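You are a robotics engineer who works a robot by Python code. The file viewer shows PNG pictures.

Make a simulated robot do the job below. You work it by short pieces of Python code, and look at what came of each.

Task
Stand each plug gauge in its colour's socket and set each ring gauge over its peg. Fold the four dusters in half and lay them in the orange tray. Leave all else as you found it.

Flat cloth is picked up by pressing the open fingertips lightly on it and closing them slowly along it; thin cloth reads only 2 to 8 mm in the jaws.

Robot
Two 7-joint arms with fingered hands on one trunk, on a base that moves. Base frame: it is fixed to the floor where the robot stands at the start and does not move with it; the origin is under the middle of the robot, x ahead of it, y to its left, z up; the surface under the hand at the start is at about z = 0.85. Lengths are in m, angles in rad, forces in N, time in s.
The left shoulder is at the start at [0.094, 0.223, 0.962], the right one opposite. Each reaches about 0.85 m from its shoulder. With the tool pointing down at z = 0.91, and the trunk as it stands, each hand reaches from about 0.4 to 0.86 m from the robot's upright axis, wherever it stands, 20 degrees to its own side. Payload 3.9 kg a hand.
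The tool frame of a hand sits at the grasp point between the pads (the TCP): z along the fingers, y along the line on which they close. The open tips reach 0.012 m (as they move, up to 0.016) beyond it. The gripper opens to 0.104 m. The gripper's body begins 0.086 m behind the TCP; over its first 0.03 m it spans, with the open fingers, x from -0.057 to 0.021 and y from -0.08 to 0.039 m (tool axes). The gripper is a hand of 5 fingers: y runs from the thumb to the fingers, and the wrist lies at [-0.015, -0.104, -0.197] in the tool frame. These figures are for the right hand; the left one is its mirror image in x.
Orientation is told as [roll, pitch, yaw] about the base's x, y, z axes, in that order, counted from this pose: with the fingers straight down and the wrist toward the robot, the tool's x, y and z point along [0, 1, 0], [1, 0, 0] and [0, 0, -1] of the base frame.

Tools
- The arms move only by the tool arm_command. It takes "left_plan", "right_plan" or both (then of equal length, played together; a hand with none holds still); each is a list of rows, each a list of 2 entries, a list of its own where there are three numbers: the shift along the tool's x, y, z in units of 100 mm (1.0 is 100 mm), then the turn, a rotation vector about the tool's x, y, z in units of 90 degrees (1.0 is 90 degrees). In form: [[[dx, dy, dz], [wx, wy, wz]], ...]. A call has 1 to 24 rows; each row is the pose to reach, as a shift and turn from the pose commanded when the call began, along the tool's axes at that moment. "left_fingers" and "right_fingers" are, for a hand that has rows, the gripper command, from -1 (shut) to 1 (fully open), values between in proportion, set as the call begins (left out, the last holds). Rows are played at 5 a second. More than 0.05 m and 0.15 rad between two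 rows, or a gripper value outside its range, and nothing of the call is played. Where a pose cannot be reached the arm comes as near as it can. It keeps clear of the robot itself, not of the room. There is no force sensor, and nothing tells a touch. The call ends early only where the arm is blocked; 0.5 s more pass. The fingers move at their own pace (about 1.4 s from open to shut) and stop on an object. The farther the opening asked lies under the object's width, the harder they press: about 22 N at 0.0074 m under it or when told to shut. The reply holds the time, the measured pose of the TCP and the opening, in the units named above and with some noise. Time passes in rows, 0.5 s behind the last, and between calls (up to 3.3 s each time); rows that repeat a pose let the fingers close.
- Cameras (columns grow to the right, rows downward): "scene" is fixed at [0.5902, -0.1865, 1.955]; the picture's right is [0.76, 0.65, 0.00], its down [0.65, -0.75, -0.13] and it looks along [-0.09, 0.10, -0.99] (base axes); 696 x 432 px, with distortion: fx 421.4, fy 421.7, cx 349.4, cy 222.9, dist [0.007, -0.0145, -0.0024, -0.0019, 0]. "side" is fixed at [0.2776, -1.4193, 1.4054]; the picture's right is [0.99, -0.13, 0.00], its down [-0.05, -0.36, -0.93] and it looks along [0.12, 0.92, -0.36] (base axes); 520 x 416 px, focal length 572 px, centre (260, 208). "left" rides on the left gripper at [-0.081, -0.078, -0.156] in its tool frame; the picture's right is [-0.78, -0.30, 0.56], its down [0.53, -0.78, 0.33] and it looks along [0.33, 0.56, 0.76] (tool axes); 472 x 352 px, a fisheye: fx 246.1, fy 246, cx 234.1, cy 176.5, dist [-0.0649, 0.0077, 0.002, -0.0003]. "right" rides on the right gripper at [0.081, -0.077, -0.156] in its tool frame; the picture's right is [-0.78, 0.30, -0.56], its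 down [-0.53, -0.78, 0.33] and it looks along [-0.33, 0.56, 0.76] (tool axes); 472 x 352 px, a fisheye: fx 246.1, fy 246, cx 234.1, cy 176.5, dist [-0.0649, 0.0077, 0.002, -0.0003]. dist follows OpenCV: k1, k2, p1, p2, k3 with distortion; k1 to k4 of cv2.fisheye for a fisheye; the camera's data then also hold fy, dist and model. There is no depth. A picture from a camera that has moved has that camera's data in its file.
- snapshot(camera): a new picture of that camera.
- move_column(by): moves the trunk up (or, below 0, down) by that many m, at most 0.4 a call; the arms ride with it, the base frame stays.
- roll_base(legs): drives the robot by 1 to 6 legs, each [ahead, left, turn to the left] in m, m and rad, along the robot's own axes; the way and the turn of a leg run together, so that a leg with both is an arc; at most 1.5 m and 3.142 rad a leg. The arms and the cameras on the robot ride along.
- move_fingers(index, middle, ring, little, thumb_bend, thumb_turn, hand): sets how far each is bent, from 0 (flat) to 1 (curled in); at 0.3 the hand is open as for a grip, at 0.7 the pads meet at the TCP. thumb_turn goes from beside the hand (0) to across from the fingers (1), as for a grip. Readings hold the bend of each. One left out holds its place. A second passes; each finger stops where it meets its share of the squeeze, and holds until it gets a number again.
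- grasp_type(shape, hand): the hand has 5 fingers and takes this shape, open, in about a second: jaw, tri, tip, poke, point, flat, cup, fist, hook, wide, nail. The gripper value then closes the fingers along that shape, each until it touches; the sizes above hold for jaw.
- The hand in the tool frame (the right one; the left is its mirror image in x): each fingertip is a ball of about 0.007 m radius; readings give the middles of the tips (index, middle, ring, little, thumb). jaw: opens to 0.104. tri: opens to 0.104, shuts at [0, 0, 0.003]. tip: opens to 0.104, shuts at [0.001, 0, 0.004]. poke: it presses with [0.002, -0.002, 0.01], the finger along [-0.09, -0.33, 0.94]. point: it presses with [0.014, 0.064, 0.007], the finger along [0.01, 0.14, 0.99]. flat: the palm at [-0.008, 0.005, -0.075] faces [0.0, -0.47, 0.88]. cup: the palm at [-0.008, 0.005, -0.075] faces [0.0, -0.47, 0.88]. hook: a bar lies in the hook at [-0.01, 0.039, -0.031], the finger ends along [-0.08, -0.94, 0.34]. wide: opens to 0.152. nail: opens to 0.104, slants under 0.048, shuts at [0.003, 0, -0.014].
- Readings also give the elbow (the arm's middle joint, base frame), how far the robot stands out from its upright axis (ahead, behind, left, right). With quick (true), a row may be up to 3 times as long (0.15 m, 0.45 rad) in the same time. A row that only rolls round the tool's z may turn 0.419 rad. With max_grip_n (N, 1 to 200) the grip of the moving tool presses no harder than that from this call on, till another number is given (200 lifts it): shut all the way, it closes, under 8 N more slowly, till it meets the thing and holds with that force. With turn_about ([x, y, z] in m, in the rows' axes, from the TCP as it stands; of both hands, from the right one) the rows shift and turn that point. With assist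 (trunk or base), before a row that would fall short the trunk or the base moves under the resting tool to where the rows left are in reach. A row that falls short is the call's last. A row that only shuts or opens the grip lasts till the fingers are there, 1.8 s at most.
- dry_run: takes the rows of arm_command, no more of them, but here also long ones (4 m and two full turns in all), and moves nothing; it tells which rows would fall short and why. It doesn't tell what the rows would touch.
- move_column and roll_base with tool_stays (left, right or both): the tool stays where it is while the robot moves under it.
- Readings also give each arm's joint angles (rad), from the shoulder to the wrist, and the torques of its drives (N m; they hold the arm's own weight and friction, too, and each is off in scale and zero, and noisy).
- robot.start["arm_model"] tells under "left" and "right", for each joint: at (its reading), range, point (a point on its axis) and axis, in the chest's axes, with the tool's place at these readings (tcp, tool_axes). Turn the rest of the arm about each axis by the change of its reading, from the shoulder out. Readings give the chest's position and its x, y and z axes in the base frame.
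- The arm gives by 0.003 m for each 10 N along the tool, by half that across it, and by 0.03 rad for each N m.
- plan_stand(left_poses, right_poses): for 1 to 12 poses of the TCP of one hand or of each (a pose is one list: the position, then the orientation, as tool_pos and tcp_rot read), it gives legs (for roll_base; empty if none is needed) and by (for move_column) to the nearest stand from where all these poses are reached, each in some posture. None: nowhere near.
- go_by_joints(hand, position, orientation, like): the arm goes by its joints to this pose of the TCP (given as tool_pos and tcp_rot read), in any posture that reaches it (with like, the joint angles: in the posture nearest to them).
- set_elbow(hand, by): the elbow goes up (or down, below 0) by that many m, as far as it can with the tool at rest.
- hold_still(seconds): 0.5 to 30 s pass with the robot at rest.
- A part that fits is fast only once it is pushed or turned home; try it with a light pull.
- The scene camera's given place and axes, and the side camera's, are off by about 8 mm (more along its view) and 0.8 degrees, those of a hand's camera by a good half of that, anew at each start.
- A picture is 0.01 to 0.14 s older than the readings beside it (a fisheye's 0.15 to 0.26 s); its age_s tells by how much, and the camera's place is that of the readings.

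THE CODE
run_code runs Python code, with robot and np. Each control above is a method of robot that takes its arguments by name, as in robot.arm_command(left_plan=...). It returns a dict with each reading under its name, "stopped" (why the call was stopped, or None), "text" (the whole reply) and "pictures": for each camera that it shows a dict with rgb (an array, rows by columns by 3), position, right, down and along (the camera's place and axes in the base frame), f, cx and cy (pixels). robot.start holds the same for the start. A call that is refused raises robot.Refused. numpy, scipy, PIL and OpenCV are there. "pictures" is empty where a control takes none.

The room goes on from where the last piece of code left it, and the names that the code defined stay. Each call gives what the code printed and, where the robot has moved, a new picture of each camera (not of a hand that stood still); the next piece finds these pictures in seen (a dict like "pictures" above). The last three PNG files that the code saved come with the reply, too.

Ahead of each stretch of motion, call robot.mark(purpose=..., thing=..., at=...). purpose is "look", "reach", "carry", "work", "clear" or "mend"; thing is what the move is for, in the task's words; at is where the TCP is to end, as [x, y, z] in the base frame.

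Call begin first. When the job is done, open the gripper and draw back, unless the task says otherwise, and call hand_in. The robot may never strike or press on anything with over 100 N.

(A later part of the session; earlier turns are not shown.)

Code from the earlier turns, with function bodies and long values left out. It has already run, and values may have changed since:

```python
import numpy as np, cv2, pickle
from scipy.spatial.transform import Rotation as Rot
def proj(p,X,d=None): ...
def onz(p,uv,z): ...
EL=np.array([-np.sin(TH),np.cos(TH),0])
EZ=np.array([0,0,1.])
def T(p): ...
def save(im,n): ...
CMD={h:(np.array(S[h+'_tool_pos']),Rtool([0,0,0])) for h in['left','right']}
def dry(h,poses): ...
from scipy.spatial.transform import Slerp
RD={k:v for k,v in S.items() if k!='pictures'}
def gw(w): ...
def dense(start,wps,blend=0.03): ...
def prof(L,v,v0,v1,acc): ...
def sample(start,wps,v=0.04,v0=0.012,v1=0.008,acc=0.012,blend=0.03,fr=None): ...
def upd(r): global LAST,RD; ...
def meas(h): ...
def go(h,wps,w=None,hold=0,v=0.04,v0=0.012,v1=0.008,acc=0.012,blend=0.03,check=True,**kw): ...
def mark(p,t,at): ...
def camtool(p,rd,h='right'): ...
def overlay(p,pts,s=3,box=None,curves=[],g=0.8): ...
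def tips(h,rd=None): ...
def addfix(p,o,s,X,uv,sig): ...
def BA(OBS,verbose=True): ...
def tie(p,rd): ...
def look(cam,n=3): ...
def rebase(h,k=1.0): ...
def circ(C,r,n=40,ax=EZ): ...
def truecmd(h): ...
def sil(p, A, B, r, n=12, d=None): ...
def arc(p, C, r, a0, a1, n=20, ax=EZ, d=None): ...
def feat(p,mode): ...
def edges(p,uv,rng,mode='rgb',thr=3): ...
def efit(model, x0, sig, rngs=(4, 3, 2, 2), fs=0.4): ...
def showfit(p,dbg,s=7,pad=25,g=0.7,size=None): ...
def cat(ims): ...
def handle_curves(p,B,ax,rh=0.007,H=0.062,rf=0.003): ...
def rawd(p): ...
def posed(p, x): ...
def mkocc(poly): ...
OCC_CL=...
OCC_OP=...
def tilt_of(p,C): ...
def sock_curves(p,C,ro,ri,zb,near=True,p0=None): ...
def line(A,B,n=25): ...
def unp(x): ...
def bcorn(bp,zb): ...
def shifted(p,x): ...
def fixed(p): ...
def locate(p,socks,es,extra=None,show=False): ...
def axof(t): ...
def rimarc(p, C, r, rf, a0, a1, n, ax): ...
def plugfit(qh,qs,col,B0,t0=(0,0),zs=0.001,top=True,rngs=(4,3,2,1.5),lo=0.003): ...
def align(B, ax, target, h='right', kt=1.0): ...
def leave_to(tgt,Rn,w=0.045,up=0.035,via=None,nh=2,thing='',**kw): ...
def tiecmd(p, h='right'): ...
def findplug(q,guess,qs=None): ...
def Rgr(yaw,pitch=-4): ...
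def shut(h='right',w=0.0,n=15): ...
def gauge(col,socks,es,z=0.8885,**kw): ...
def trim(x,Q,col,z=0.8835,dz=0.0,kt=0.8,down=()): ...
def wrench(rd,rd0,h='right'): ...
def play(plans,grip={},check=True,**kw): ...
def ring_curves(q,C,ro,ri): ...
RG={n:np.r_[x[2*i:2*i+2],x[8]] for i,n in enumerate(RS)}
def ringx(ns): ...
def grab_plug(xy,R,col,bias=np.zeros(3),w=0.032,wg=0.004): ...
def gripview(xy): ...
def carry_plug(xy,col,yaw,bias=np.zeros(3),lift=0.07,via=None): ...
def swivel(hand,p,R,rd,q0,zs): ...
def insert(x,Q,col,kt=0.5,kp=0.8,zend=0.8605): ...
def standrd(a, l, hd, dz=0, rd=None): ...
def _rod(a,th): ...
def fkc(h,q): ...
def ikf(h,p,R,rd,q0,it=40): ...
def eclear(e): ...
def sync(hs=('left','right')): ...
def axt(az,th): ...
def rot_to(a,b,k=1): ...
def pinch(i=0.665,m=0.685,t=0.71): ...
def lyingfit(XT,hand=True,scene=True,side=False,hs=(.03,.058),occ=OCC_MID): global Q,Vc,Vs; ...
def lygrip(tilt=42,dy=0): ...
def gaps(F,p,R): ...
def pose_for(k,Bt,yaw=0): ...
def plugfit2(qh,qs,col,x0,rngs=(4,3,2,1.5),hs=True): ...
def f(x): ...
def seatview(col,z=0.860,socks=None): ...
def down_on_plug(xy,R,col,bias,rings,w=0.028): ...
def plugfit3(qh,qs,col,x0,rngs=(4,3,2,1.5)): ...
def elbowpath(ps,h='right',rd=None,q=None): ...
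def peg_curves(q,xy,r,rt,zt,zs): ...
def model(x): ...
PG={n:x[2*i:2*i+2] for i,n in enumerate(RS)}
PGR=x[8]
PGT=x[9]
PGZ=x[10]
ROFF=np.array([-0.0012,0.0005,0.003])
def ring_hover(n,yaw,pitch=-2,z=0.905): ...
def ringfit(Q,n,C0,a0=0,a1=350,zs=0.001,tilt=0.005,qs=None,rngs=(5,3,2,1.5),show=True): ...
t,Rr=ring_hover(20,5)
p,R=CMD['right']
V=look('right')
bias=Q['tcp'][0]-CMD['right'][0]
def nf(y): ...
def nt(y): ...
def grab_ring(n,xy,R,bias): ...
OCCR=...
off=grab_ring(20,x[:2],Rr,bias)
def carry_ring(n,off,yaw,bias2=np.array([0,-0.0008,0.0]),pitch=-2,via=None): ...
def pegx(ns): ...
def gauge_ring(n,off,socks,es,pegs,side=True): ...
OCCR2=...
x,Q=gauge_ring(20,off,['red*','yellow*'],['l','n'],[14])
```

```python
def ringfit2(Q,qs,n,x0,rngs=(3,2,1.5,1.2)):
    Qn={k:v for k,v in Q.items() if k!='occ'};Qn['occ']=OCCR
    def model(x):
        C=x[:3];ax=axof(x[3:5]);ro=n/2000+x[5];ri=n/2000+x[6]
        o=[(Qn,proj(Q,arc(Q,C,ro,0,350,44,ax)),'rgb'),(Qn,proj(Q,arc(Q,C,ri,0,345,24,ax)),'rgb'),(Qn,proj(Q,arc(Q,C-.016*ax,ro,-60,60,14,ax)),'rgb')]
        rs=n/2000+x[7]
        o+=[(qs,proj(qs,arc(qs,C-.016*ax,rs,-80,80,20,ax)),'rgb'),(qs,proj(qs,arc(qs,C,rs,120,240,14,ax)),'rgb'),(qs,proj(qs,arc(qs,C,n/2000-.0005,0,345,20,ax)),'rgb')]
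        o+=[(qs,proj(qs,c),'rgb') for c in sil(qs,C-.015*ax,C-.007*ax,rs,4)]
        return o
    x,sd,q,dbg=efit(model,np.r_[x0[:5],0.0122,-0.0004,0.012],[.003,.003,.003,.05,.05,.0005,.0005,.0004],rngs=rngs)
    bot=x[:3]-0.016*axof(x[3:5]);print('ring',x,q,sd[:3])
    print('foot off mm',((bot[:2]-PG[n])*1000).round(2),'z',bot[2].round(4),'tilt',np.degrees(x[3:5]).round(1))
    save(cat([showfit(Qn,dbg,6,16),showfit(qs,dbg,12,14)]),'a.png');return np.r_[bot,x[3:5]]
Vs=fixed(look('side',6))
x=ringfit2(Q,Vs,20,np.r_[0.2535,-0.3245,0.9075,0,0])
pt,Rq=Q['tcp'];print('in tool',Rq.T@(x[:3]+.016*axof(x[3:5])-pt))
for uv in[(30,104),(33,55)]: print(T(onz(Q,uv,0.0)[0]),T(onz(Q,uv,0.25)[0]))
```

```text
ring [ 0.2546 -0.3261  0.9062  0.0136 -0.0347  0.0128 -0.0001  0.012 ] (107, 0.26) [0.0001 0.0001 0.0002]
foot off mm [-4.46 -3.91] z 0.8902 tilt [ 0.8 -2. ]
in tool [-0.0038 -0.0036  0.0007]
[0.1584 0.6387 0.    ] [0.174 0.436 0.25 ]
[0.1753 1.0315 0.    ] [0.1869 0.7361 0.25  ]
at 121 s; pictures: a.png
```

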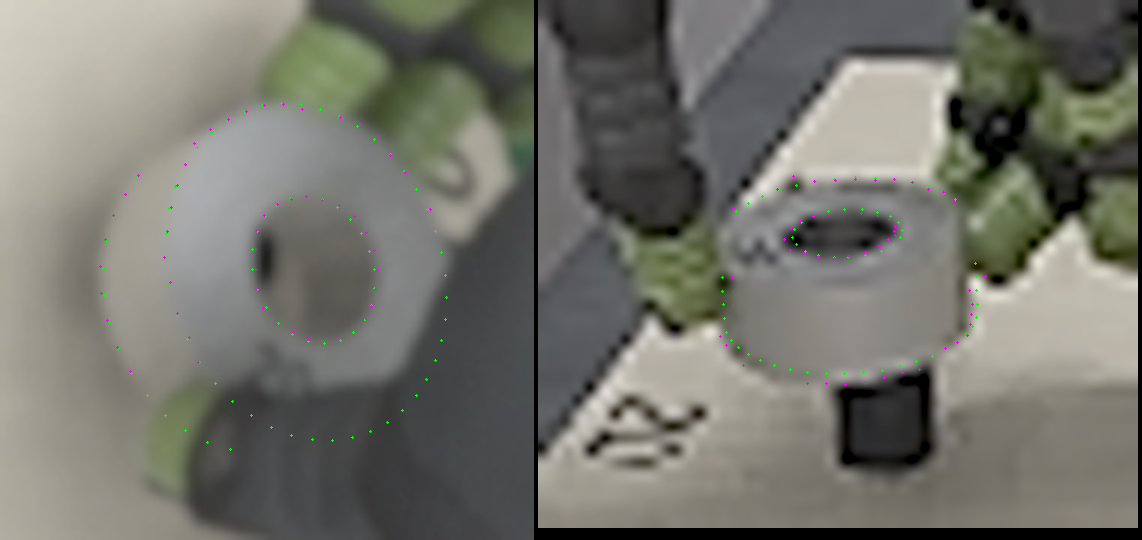

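```python
def trim_ring(x,Q,n,z=0.8905,kt=0.6,down=()):
    p2,R2=align(x[:3],axof(x[3:5]),np.r_[PG[n],z],kt=kt)(Q['tcp'][0])
    p1,R1=CMD['right'];sl=Slerp([0,1],Rot.from_matrix([R1,R2]))
    play({'right':[(p1+f*(p2-p1),sl(f).as_matrix()) for f in (0.5,1.0)]+[(p2-d*EZ,R2) for d in down]})
def gauge_ring(n,off,socks,es,pegs,rngs=(4,3,2,1.5,1.2)):
    V=look('right');V['occ']=OCCR2;Vs=fixed(look('side',5))
    Q,dbg=locate(tiecmd(V),socks,es,pegx(pegs));pt,Rq=Q['tcp']
    x=ringfit2(Q,Vs,n,np.r_[pt+Rq@off,0,0],rngs=rngs);off=Rq.T@(x[:3]+.016*axof(x[3:5])-pt)
    print('tcp-cmd',((pt-CMD['right'][0])*1000).round(1),'in tool',off)
    return x,Q,off
off=Rq.T@(x[:3]+.016*axof(x[3:5])-pt)
trim_ring(x,Q,20)
x,Q,off=gauge_ring(20,off,['red*','yellow*'],['l','n'],[14,26])
```

```text
right n 2 pos [ 0.2621 -0.3146  0.9083] err mm [-0.5 -0.1  1.9] rot err [0.26 0.18 0.19] w 0.0367 elbow [ 0.05  -0.331  0.886]
hand pose off by [-2.1 -2.5 -0.6  4.3  3.5  2.2] (145, 0.18)
ring [ 0.2571 -0.3214  0.9073 -0.0278 -0.0258  0.0124 -0.0002  0.0123] (104, 0.2) [0.0001 0.0001 0.0002]
foot off mm [-1.33  0.71] z 0.8913 tilt [-1.6 -1.5]
tcp-cmd [-2.7 -2.6  0.2] in tool [-0.0031 -0.0041 -0.0008]
at 122 s; pictures: scene, right, side, a.png
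```

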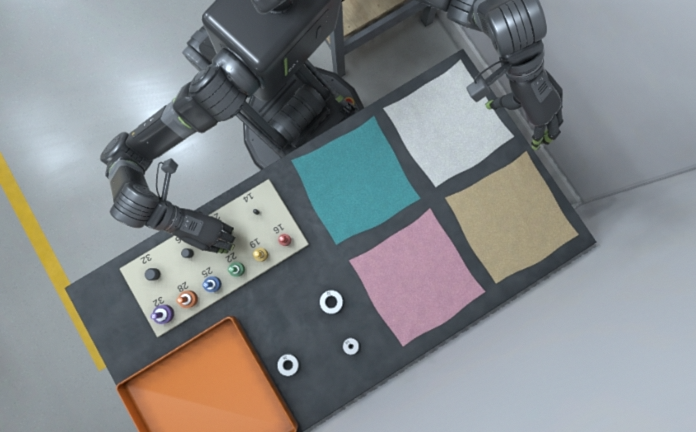

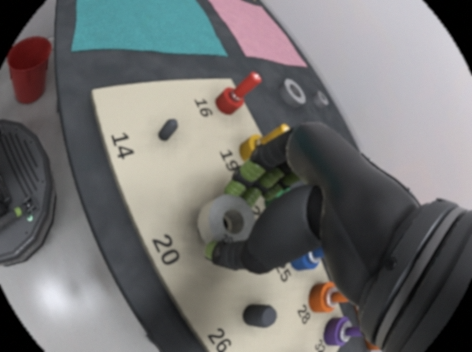

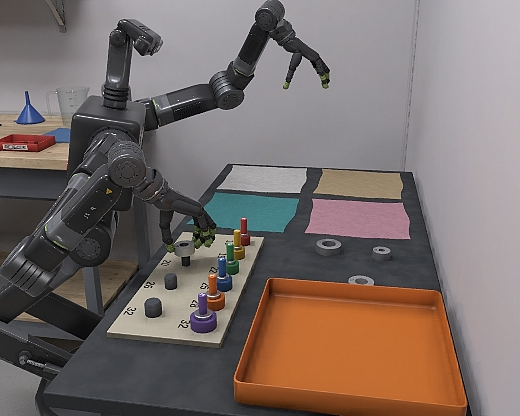

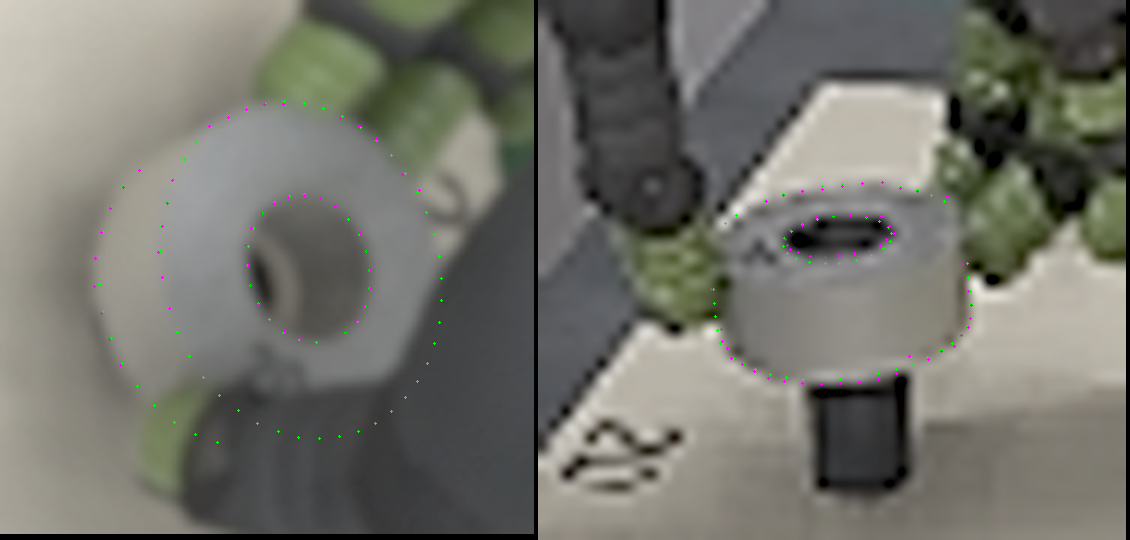

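```python
def insert_ring(x,Q,n,kp=0.9,kt=0.5,zend=0.8615):
    B=x[:3].copy();z0=min(B[2],0.8895)
    p2,R2=align(B,axof(x[3:5]),np.r_[B[:2]+kp*(PG[n]-B[:2]),z0],kt=kt)(Q['tcp'][0]);D=z0-zend
    mark('work','ring gauge %d down its peg'%n,p2-D*EZ)
    play({'right':[(p2-d*EZ,R2) for d in (0,0.002,0.005,0.008,0.012,0.017,0.022,D-.002,D)]})
    print(np.array(RD['right_fingertips'])[[0,1,4]].tolist());ringview(n)
def ringview(n):
    V=tiecmd(look('right'));Vs=fixed(look('side'))
    b=np.r_[PG[n],0.8605];r=n/2000+.0123;cv=[circ(b+.016*EZ,r),circ(b,r)]
    u=proj(Vs,b)[0].astype(int)
    save(cat([overlay(V,[],5,(175,165,285,275),cv[:1],0.65),overlay(Vs,[],8,(u[0]-35,u[1]-40,u[0]+35,u[1]+20),cv)]),'a.png')
insert_ring(x,Q,20)
```

```text
right n 9 pos [ 0.2652 -0.3165  0.8799] err mm [ 1.2 -1.6  3.4] rot err [-0.08 -0.15  0.22] w 0.0366 elbow [ 0.043 -0.324  0.879]
[[0.0047, 0.0202, 0.0039], [-0.0107, 0.0201, 0.0042], [0.001, -0.032, 0.0033]]
at 124 s; pictures: scene, right, side, a.png
```

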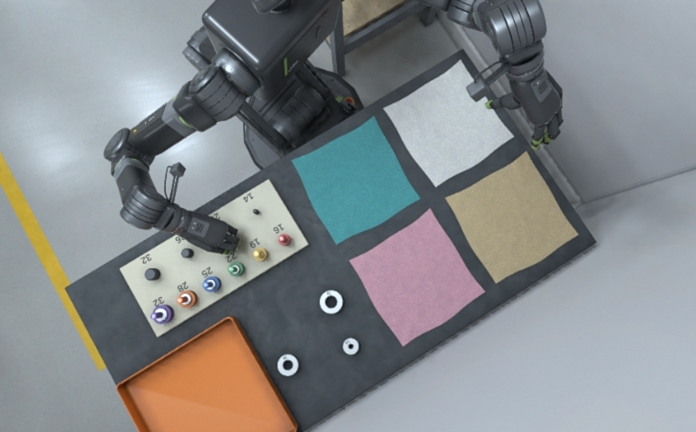

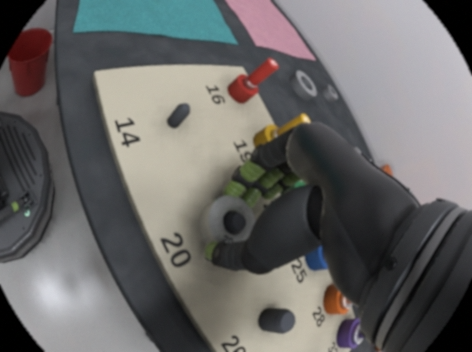

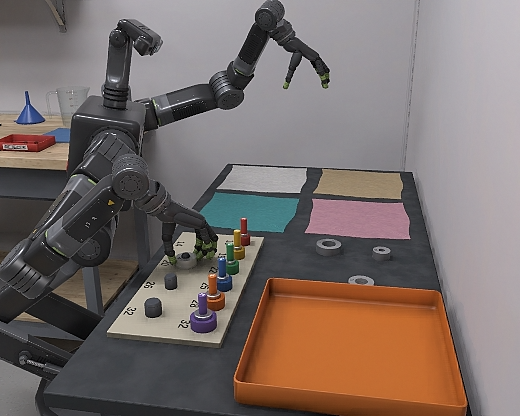

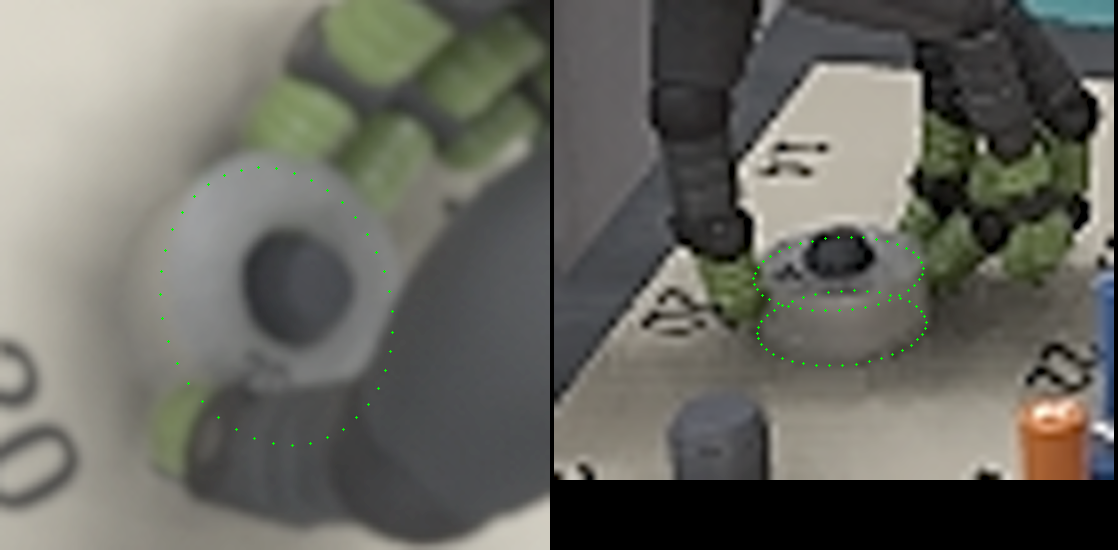

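```python
def next_ring(n,yaw,w,pitch=-2):
    t,Rr=ring_hover(n,yaw,pitch);p,R=CMD['right'];d=t-p;d[2]=0;d/=np.linalg.norm(d)
    via=[(np.r_[(p+0.02*d)[:2],0.962],R),(np.r_[(t-0.07*d)[:2],0.955],Rr)]
    tt,c=elbowpath(sample((p,R),[(p+.06*EZ,R)]+via+[(t,Rr),(t-.042*EZ,Rr)]));print(tt);assert c>0.09
    mark('reach','ring gauge %d'%n,t)
    leave_to(t,Rr,w=w,up=0.062,nh=2,via=via);return Rr
Rr=next_ring(26,0,0.064)
V=look('right');V['occ']=OCC_OP
Q,dbg=locate(tiecmd(V),[],[],ringx([32,14,26]));bias=Q['tcp'][0]-CMD['right'][0];print(bias)
x=ringfit(Q,26,RG[26]);print((x[:3]-RG[26])*1000)
Vs=fixed(look('side'));b=np.r_[PG[20],0.8605];cv=[circ(b+.016*EZ,.0223),circ(b,.0223)];u=proj(Vs,b)[0].astype(int)
save(overlay(Vs,[],8,(u[0]-35,u[1]-30,u[0]+35,u[1]+20),cv),'b.png')
```

```text
elbow clear 0.118 err 0.000 margin 0.20
right n 17 pos [ 0.6027 -0.4544  0.906 ] err mm [0.1 0.6 1. ] rot err [-0.11 -0.06  0.11] w 0.0649 elbow [ 0.309 -0.299  1.083]
hand pose off by [ 1.2  0.2 -1.3  0.6  1.   1.7] (137, 0.13)
[ 0.0009  0.0005 -0.0008]
ring [ 0.6033 -0.4563  0.8657  0.0009  0.0005  0.0125 -0.0005] (67, 0.08)
[ 0.0748 -0.0811 -0.1648]
at 129 s; pictures: scene, right, side, a.png, b.png
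```

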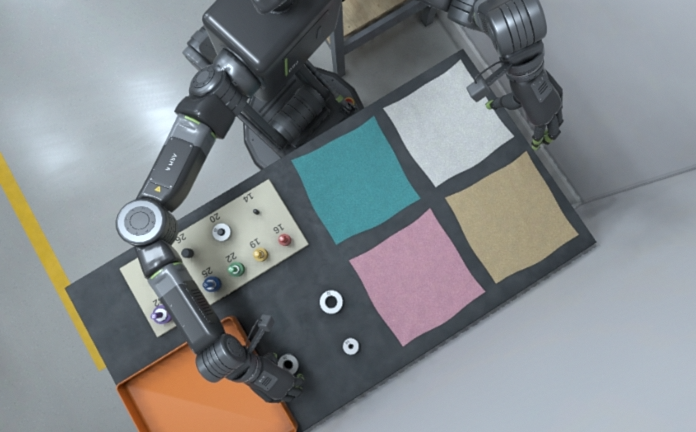

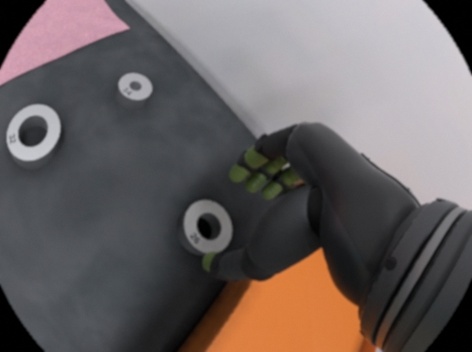

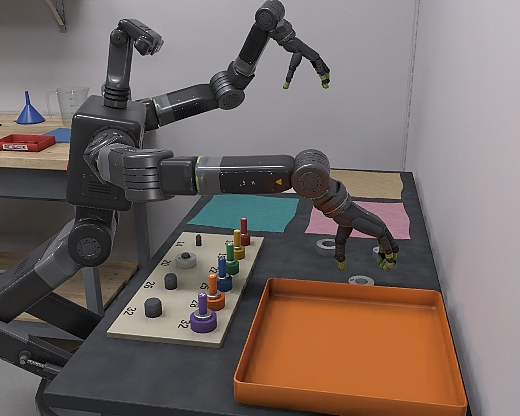

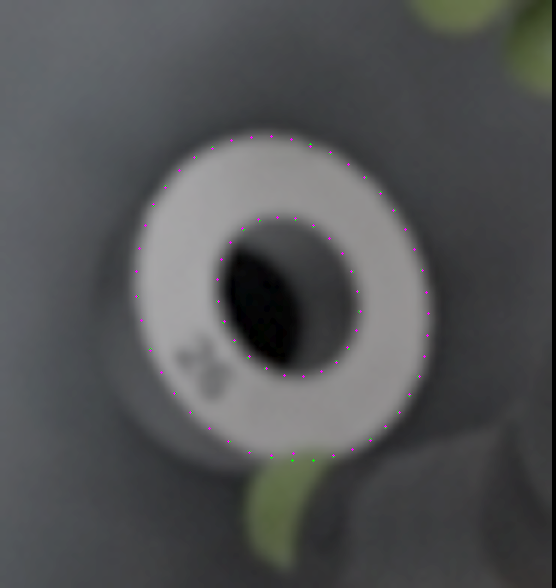

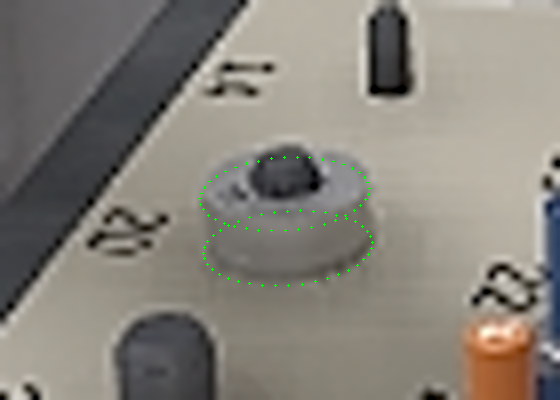

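```python
off=grab_ring(26,x[:2],Rr,bias)
off=off+np.array([-0.0005,-0.0025,0.0005])
carry_ring(26,off,0,bias2=np.array([-0.0015,-0.002,0.0003]))
x,Q,off=gauge_ring(26,off,['red*','yellow*','green*'],['l','n'],[14,32])
```

```text
right n 4 pos [ 0.6023 -0.4553  0.8663] err mm [0.5 0.3 1. ] rot err [-0.11 -0.06  0.11] w 0.0684 elbow [ 0.303 -0.301  1.081]
pinch w 0.0438 [[0.0058, 0.0259, 0.004], [-0.0119, 0.0245, 0.0044], [0.0013, -0.0335, 0.0038]] [0.56, 0.56, 0.44, 0.46, 0.52, 0.99] 131.0
ring [ 0.6017 -0.4569  0.8659  0.0181  0.0083  0.0125 -0.0004] (48, 0.15)
in tool [-0.0018 -0.0009 -0.0015]
elbow clear 0.110 err 0.000 margin 0.15
right n 16 pos [ 0.2337 -0.4128  0.9063] err mm [-0.4  0.3 -0. ] rot err [-0.11 -0.06  0.11] w 0.0438 elbow [ 0.028 -0.33   0.896]
[[0.0053, 0.0237, 0.0042], [-0.0122, 0.0233, 0.0024], [0.0017, -0.0348, 0.0035]]
hand pose off by [ 0.  -1.6 -1.1  5.1  3.4  3.5] (179, 0.25)
ring [ 0.2294 -0.4166  0.9065  0.0177 -0.0202  0.0126 -0.0001  0.0122] (102, 0.28) [0.0001 0.0001 0.0001]
foot off mm [0.01 1.07] z 0.8905 tilt [ 1.  -1.2]
tcp-cmd [-0.5 -1.5 -1. ] in tool [-0.002  -0.0041 -0.0013]
at 135 s; pictures: scene, right, side, a.png
```

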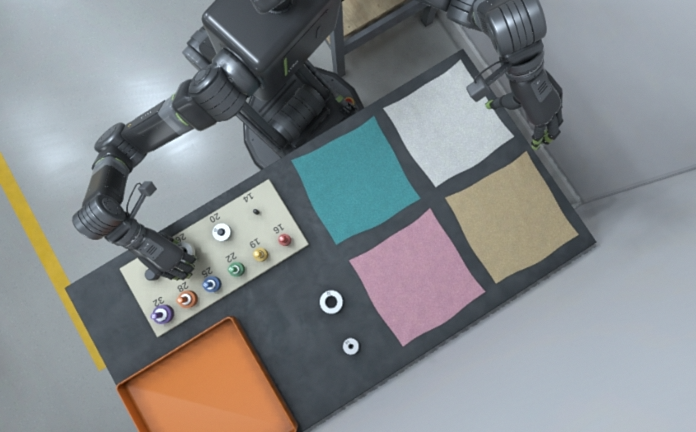

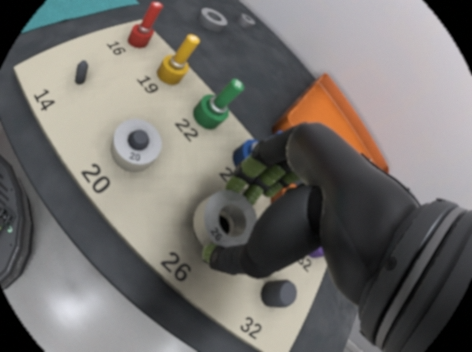

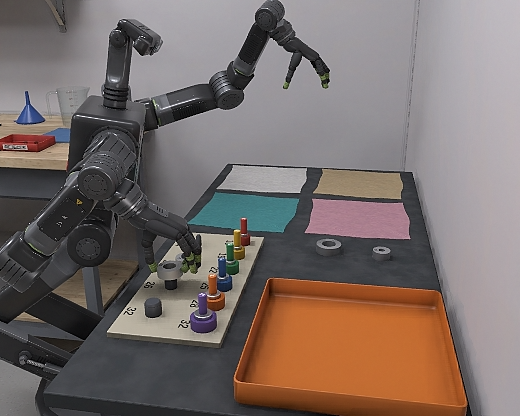

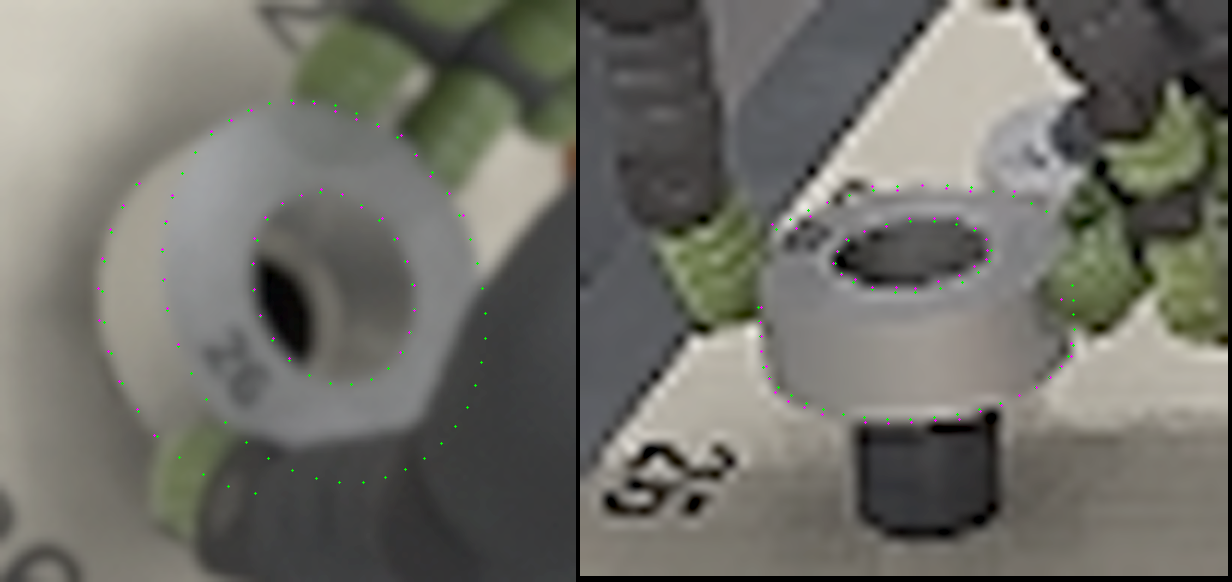

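```python
insert_ring(x,Q,26,kp=0.7,zend=0.8612)
```

```text
right n 9 pos [ 0.2341 -0.413   0.8788] err mm [0.1 0.7 1.7] rot err [ 0.12  0.04 -0.02] w 0.0436 elbow [ 0.014 -0.318  0.88 ]
[[0.0053, 0.0237, 0.0042], [-0.0121, 0.0241, 0.003], [0.0017, -0.0348, 0.0035]]
at 137 s; pictures: scene, right, side, a.png
```

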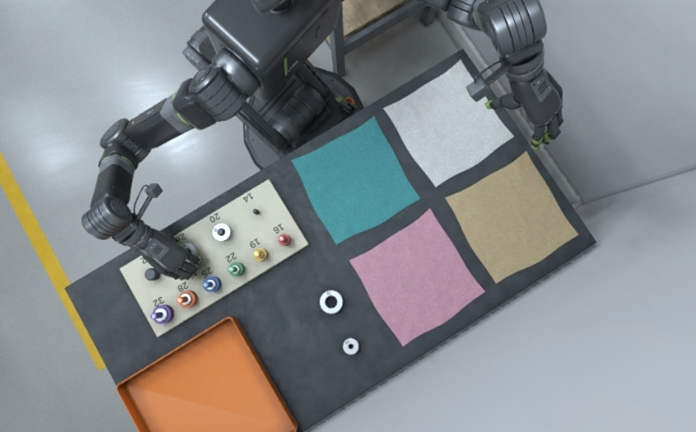

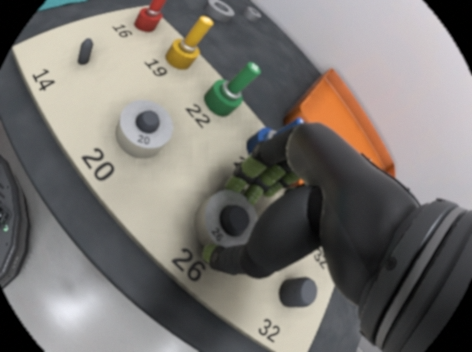

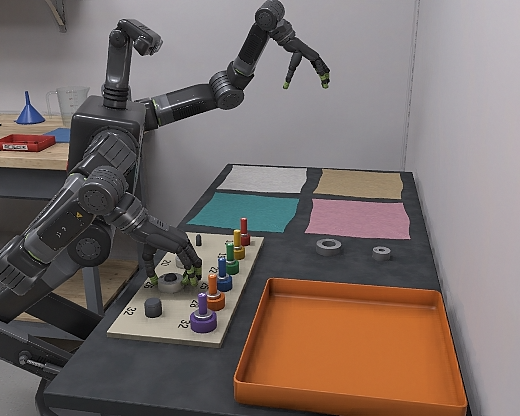

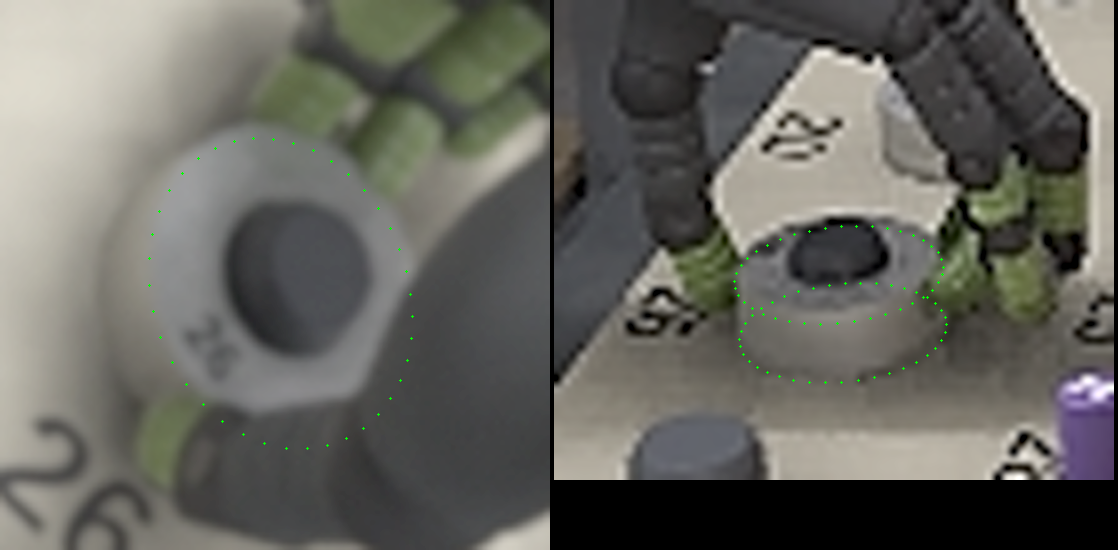

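```python
Rr=next_ring(32,-5,0.07)
V=look('right');V['occ']=OCC_OP
Q,dbg=locate(tiecmd(V),['red*'],['l'],ringx([32,14]));bias=Q['tcp'][0]-CMD['right'][0];print(bias)
x=ringfit(Q,32,RG[32]);print((x[:3]-RG[32])*1000)
```

```text
elbow clear 0.118 err 0.000 margin 0.19
right n 17 pos [ 0.5824 -0.2683  0.9057] err mm [0.1 1.9 0.7] rot err [ 0.06 -0.01  0.02] w 0.0719 elbow [ 0.294 -0.31   1.085]
hand pose off by [-1.1  1.7 -0.4 -0.2 -0.2 -0. ] (46, 0.15)
[-0.0014  0.0024 -0.    ]
ring [ 0.583  -0.2716  0.8654  0.0012 -0.001   0.0124 -0.0006] (68, 0.08)
[ 0.2578 -0.1864 -0.419 ]
at 142 s; pictures: scene, right, side, a.png
```

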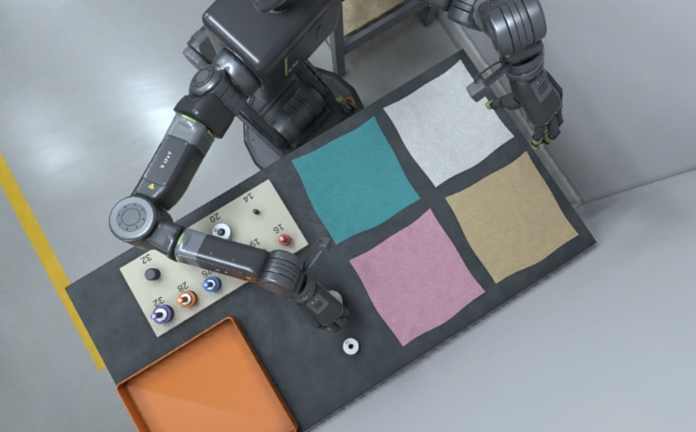

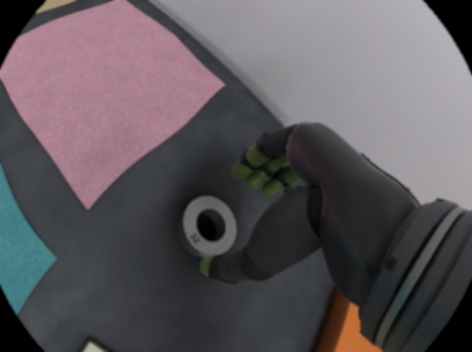

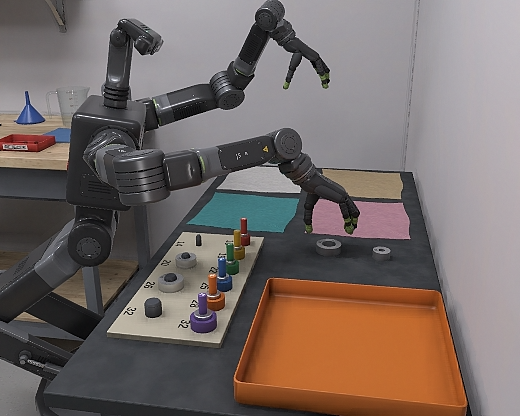

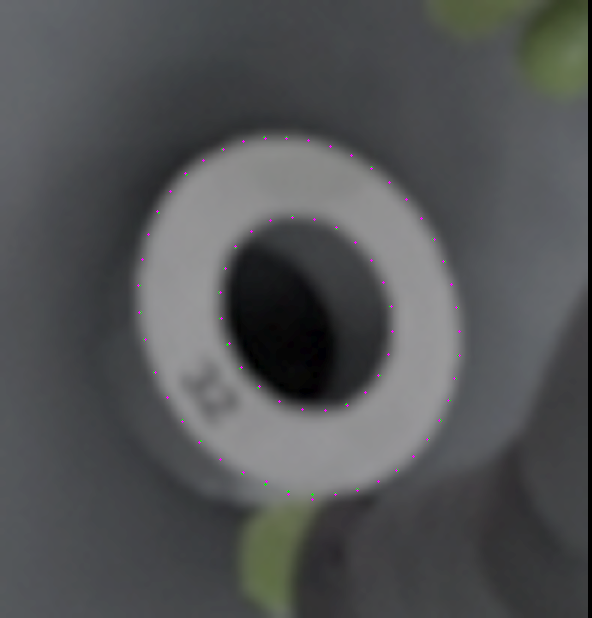

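```python
off=grab_ring(32,x[:2],Rr,bias)
off=off+np.array([-0.0003,-0.003,0.0003])
carry_ring(32,off,-15,bias2=np.array([-0.0005,-0.0015,-0.0012]))
x,Q,off=gauge_ring(32,off,['blue*','yellow*','green*','orange*'],['r','n'],[])
```

```text
right n 4 pos [ 0.5844 -0.2713  0.8658] err mm [0.5 1.5 1.3] rot err [ 0.06 -0.01  0.02] w 0.0745 elbow [ 0.295 -0.308  1.08 ]
pinch w 0.0491 [[0.0058, 0.0282, 0.0034], [-0.0106, 0.0279, 0.0048], [0.0018, -0.0356, 0.0034]] [0.54, 0.54, 0.42, 0.42, 0.49, 0.99] 144.2
ring [ 0.5812 -0.2716  0.8662  0.0109  0.0053  0.0125 -0.0004] (39, 0.1)
in tool [-0.0014 -0.0012 -0.0017]
elbow clear 0.112 err 0.000 margin 0.15
right n 18 pos [ 0.205  -0.5109  0.9074] err mm [ 0.9 -0.1 -0. ] rot err [0.12 0.02 0.16] w 0.0489 elbow [ 0.029 -0.337  0.91 ]
[[0.0065, 0.0274, 0.0036], [-0.0112, 0.0269, 0.0028], [0.0023, -0.0363, 0.004]]
hand pose off by [-0.6 -1.9 -0.5  3.3  4.6  6.3] (87, 0.15)
ring [ 0.1997 -0.5139  0.9089 -0.0039 -0.0397  0.0127 -0.0001  0.0122] (103, 0.26) [0.0001 0.0001 0.0001]
foot off mm [ 0.67 -0.48] z 0.8929 tilt [-0.2 -2.3]
tcp-cmd [-0.6 -2.  -0.4] in tool [-0.0021 -0.0033 -0.002 ]
at 148 s; pictures: scene, right, side, a.png
```

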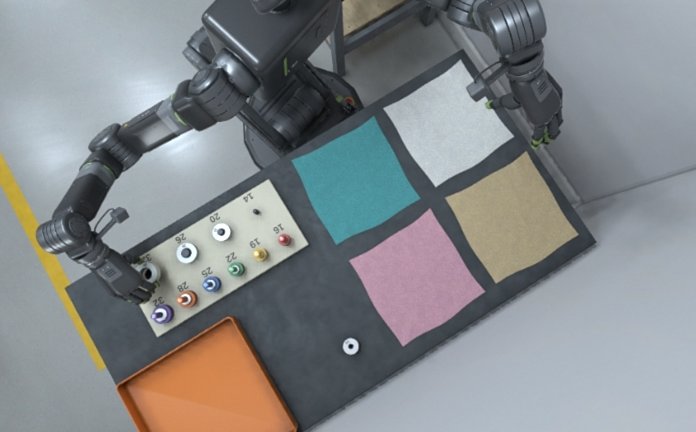

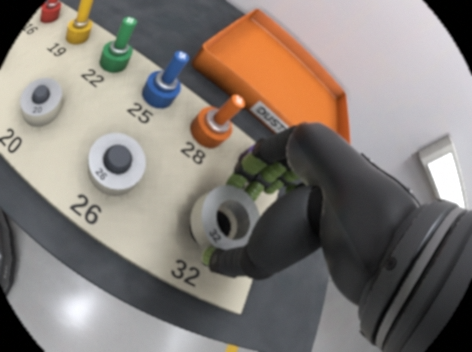

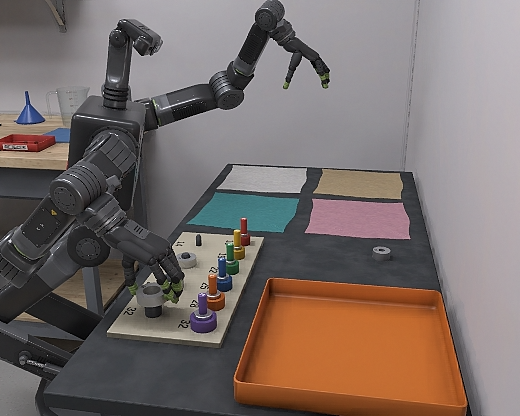

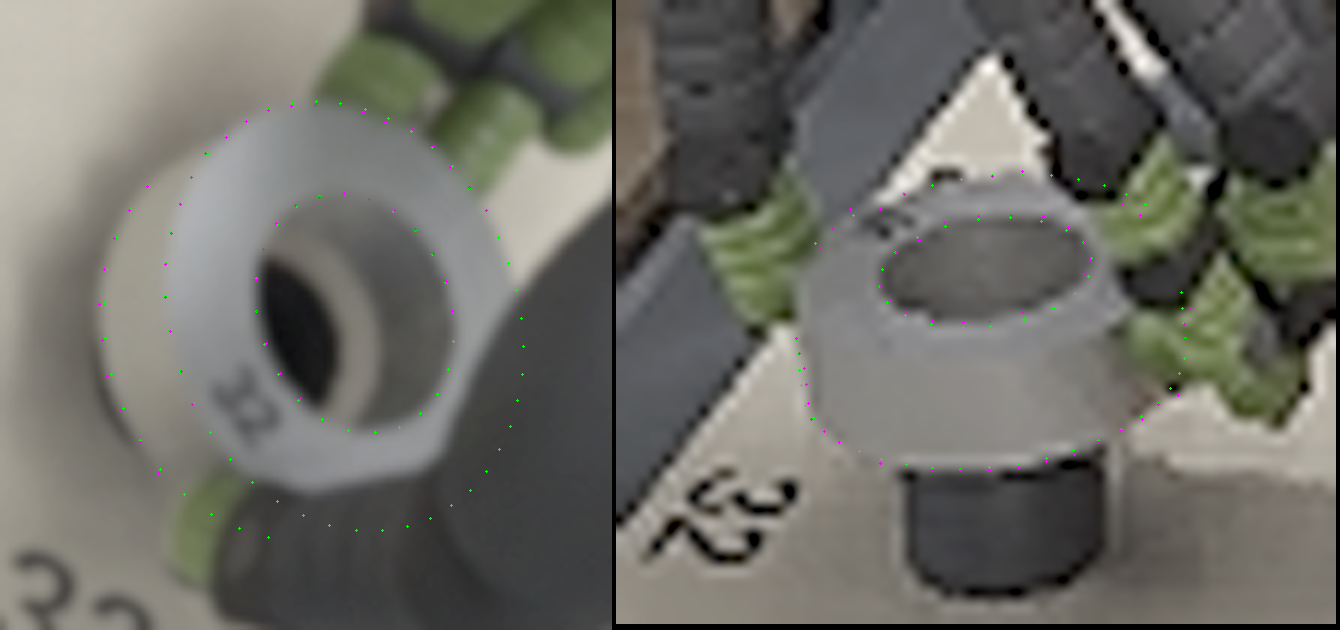

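```python
insert_ring(x,Q,32,kp=0.7,zend=0.861)
```

```text
right n 9 pos [ 0.2044 -0.5106  0.8778] err mm [ 0.8 -0.5  2.3] rot err [0.31 0.11 0.01] w 0.0488 elbow [ 0.017 -0.325  0.894]
[[0.0065, 0.0274, 0.0036], [-0.0112, 0.0269, 0.0028], [0.0019, -0.0358, 0.003]]
at 150 s; pictures: scene, right, side, a.png
```

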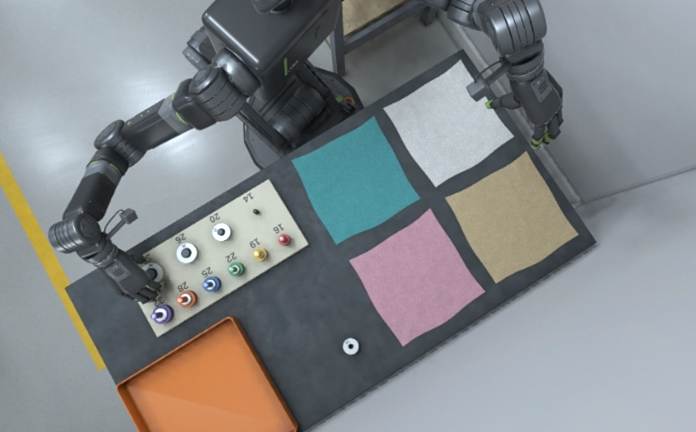

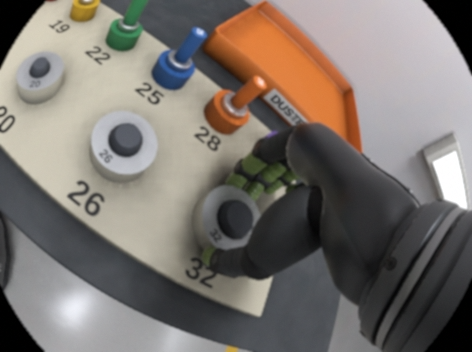

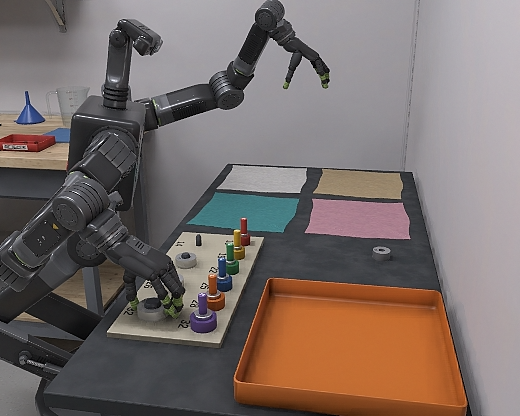

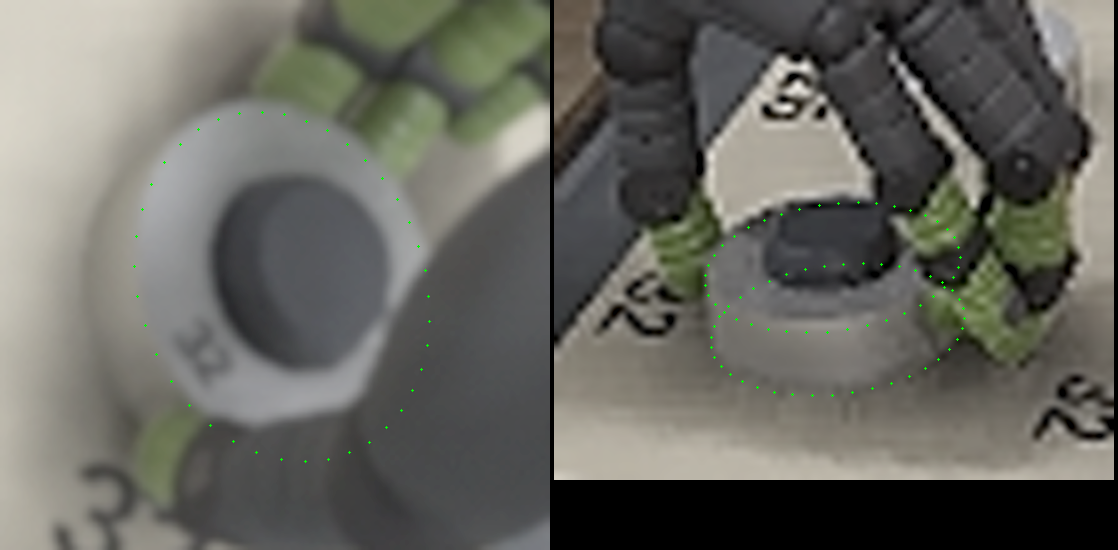

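```python
for yaw in(25,35,45):
    q,e,m,j,pts=ikf('right',np.r_[PG[14]+[.003,.003],.875],Rgr(yaw,-2),RD,np.array([0,1.2,1.2,2.3,1.7,-1.7,.4]));print(yaw,q.round(2),round(e,3),T(pts[3]).round(3),T(pts[5]).round(3))
Rr=next_ring(14,-5,0.074)
V=look('right');V['occ']=OCC_OP
Q,dbg=locate(tiecmd(V),[],[],ringx([14]));bias=Q['tcp'][0]-CMD['right'][0];print(bias)
x=ringfit(Q,14,RG[14]);print((x[:3]-RG[14])*1000)
```

```text
25 [-0.48  0.86  1.27  2.5   1.65 -1.59 -0.1 ] 0.0 [ 0.073 -0.328  0.875] [ 0.274 -0.211  1.069]
35 [-0.46  0.89  1.24  2.43  1.75 -1.6  -0.27] 0.0 [ 0.081 -0.331  0.878] [ 0.29  -0.222  1.069]
45 [-0.45  0.93  1.2   2.37  1.83 -1.63 -0.43] 0.0 [ 0.091 -0.335  0.884] [ 0.308 -0.23   1.069]
elbow clear 0.116 err 0.000 margin 0.17
right n 21 pos [ 0.6897 -0.3181  0.9059] err mm [-0.3  1.6  0.9] rot err [0.13 0.16 0.02] w 0.0734 elbow [ 0.362 -0.238  1.11 ]
hand pose off by [ 0.1  1.4 -1.5  0.2  0.3  0. ] (46, 0.12)
[-0.0005  0.002  -0.0011]
ring [ 0.6906 -0.321   0.8658 -0.0008 -0.0006  0.0125 -0.0003] (68, 0.07)
[ 0.0468 -0.08   -0.0962]
at 156 s; pictures: scene, right, side, a.png
```

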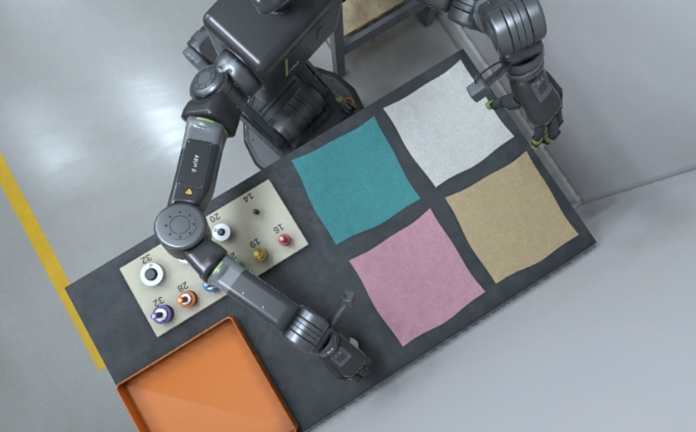

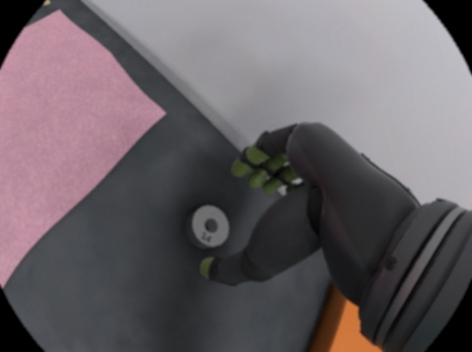

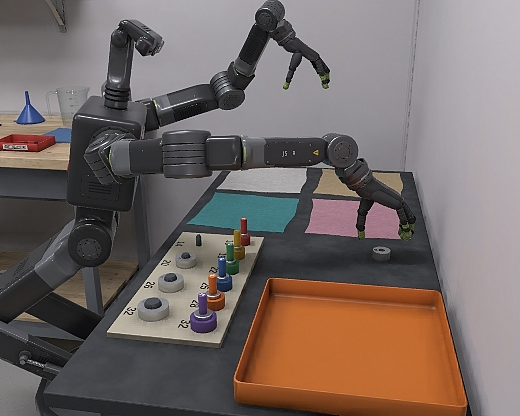

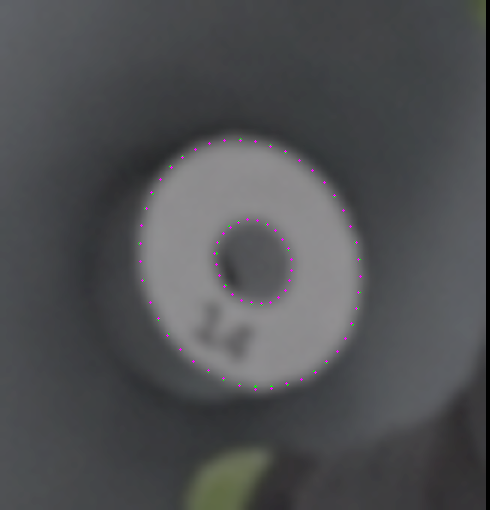

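```python
off=grab_ring(14,x[:2],Rr,bias)
off=off+np.array([-0.0005,-0.003,0.0003])
carry_ring(14,off,36,bias2=np.array([-0.002,-0.002,0.0003]))
x,Q,off=gauge_ring(14,off,[],['l','n'],[])
```

```text
right n 4 pos [ 0.6901 -0.3216  0.8674] err mm [-0.4  0.1  1.9] rot err [0.24 0.15 0.02] w 0.0556 elbow [ 0.366 -0.235  1.105]
pinch w 0.0318 [[0.0057, 0.0215, 0.004], [-0.0103, 0.0198, 0.0049], [0.0019, -0.0251, 0.0029]] [0.59, 0.6, 0.48, 0.49, 0.56, 1.0] 158.3
ring [ 0.6894 -0.3215  0.8657  0.0113  0.0066  0.0124 -0.0004] (49, 0.19)
in tool [-0.0018 -0.0004 -0.0012]
elbow clear 0.107 err 0.000 margin 0.08
right n 17 pos [ 0.2915 -0.221   0.9082] err mm [-1.1 -1.3  1.8] rot err [-0.02  0.12  0.1 ] w 0.0312 elbow [ 0.118 -0.333  0.88 ]
[[0.006, 0.0216, 0.0042], [-0.0105, 0.0212, 0.0047], [0.0015, -0.0241, 0.0033]]
hand pose off by [-0.4  0.1 -0.1 -0.6  0.1  2.6] (36, 0.07)
ring [ 0.2926 -0.2221  0.9084  0.0485 -0.0536  0.0124 -0.0003  0.012 ] (110, 0.19) [0.0002 0.0001 0.0002]
foot off mm [2.67 4.32] z 0.8924 tilt [ 2.8 -3.1]
tcp-cmd [-1.2 -0.4  0.7] in tool [-0.0024 -0.0001 -0.0013]
at 162 s; pictures: scene, right, side, a.png
```

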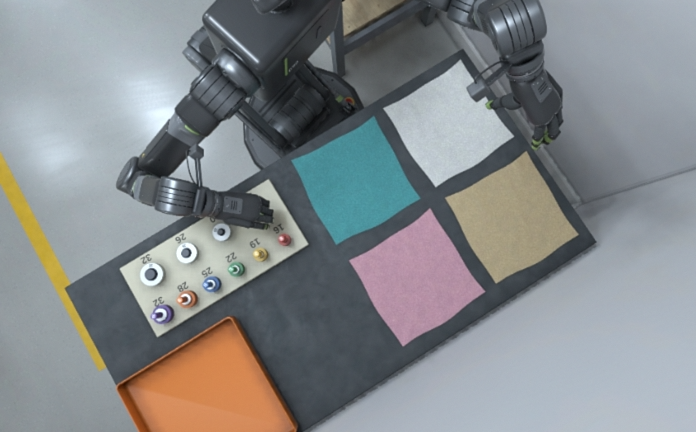

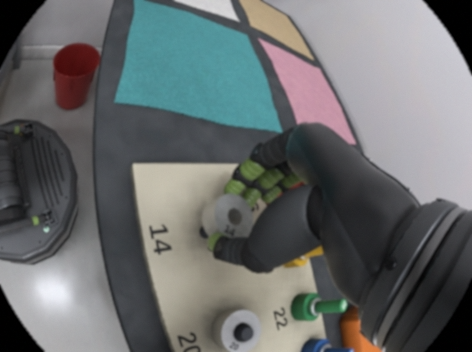

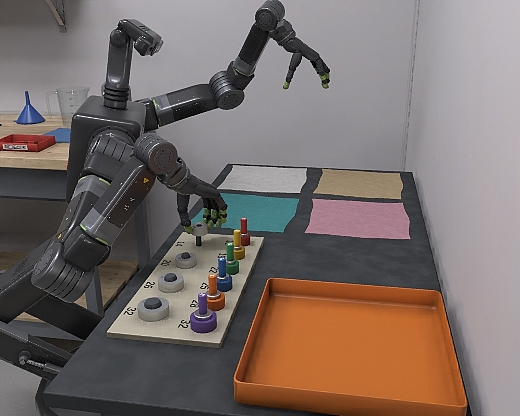

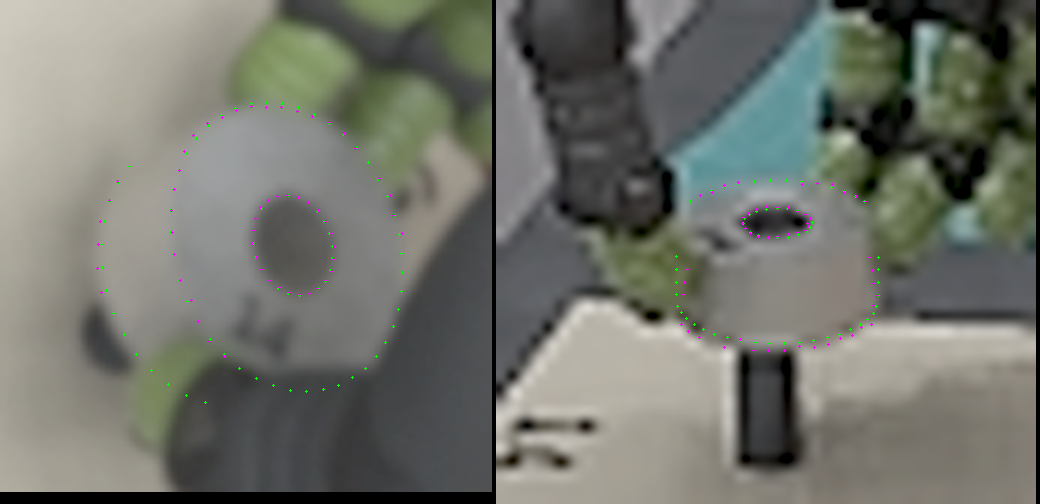

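```python
trim_ring(x,Q,14,z=0.8905)
x,Q,off=gauge_ring(14,off,['green*'],['l','n'],[])
```

```text
right n 2 pos [ 0.2901 -0.2237  0.907 ] err mm [ 0.6 -0.1  2.6] rot err [0.24 0.35 0.13] w 0.0312 elbow [ 0.117 -0.327  0.871]
hand pose off by [-1.   0.5 -0.6  3.3  1.5 -0.3] (51, 0.17)
ring [ 0.2896 -0.2252  0.9061  0.0322 -0.0296  0.0125 -0.0003  0.0121] (112, 0.25) [0.0002 0.0001 0.0002]
foot off mm [-0.05  0.86] z 0.8901 tilt [ 1.8 -1.7]
tcp-cmd [-1.2  0.4  0.5] in tool [-0.0025 -0.0001 -0.0011]
at 163 s; pictures: scene, right, side, a.png
```

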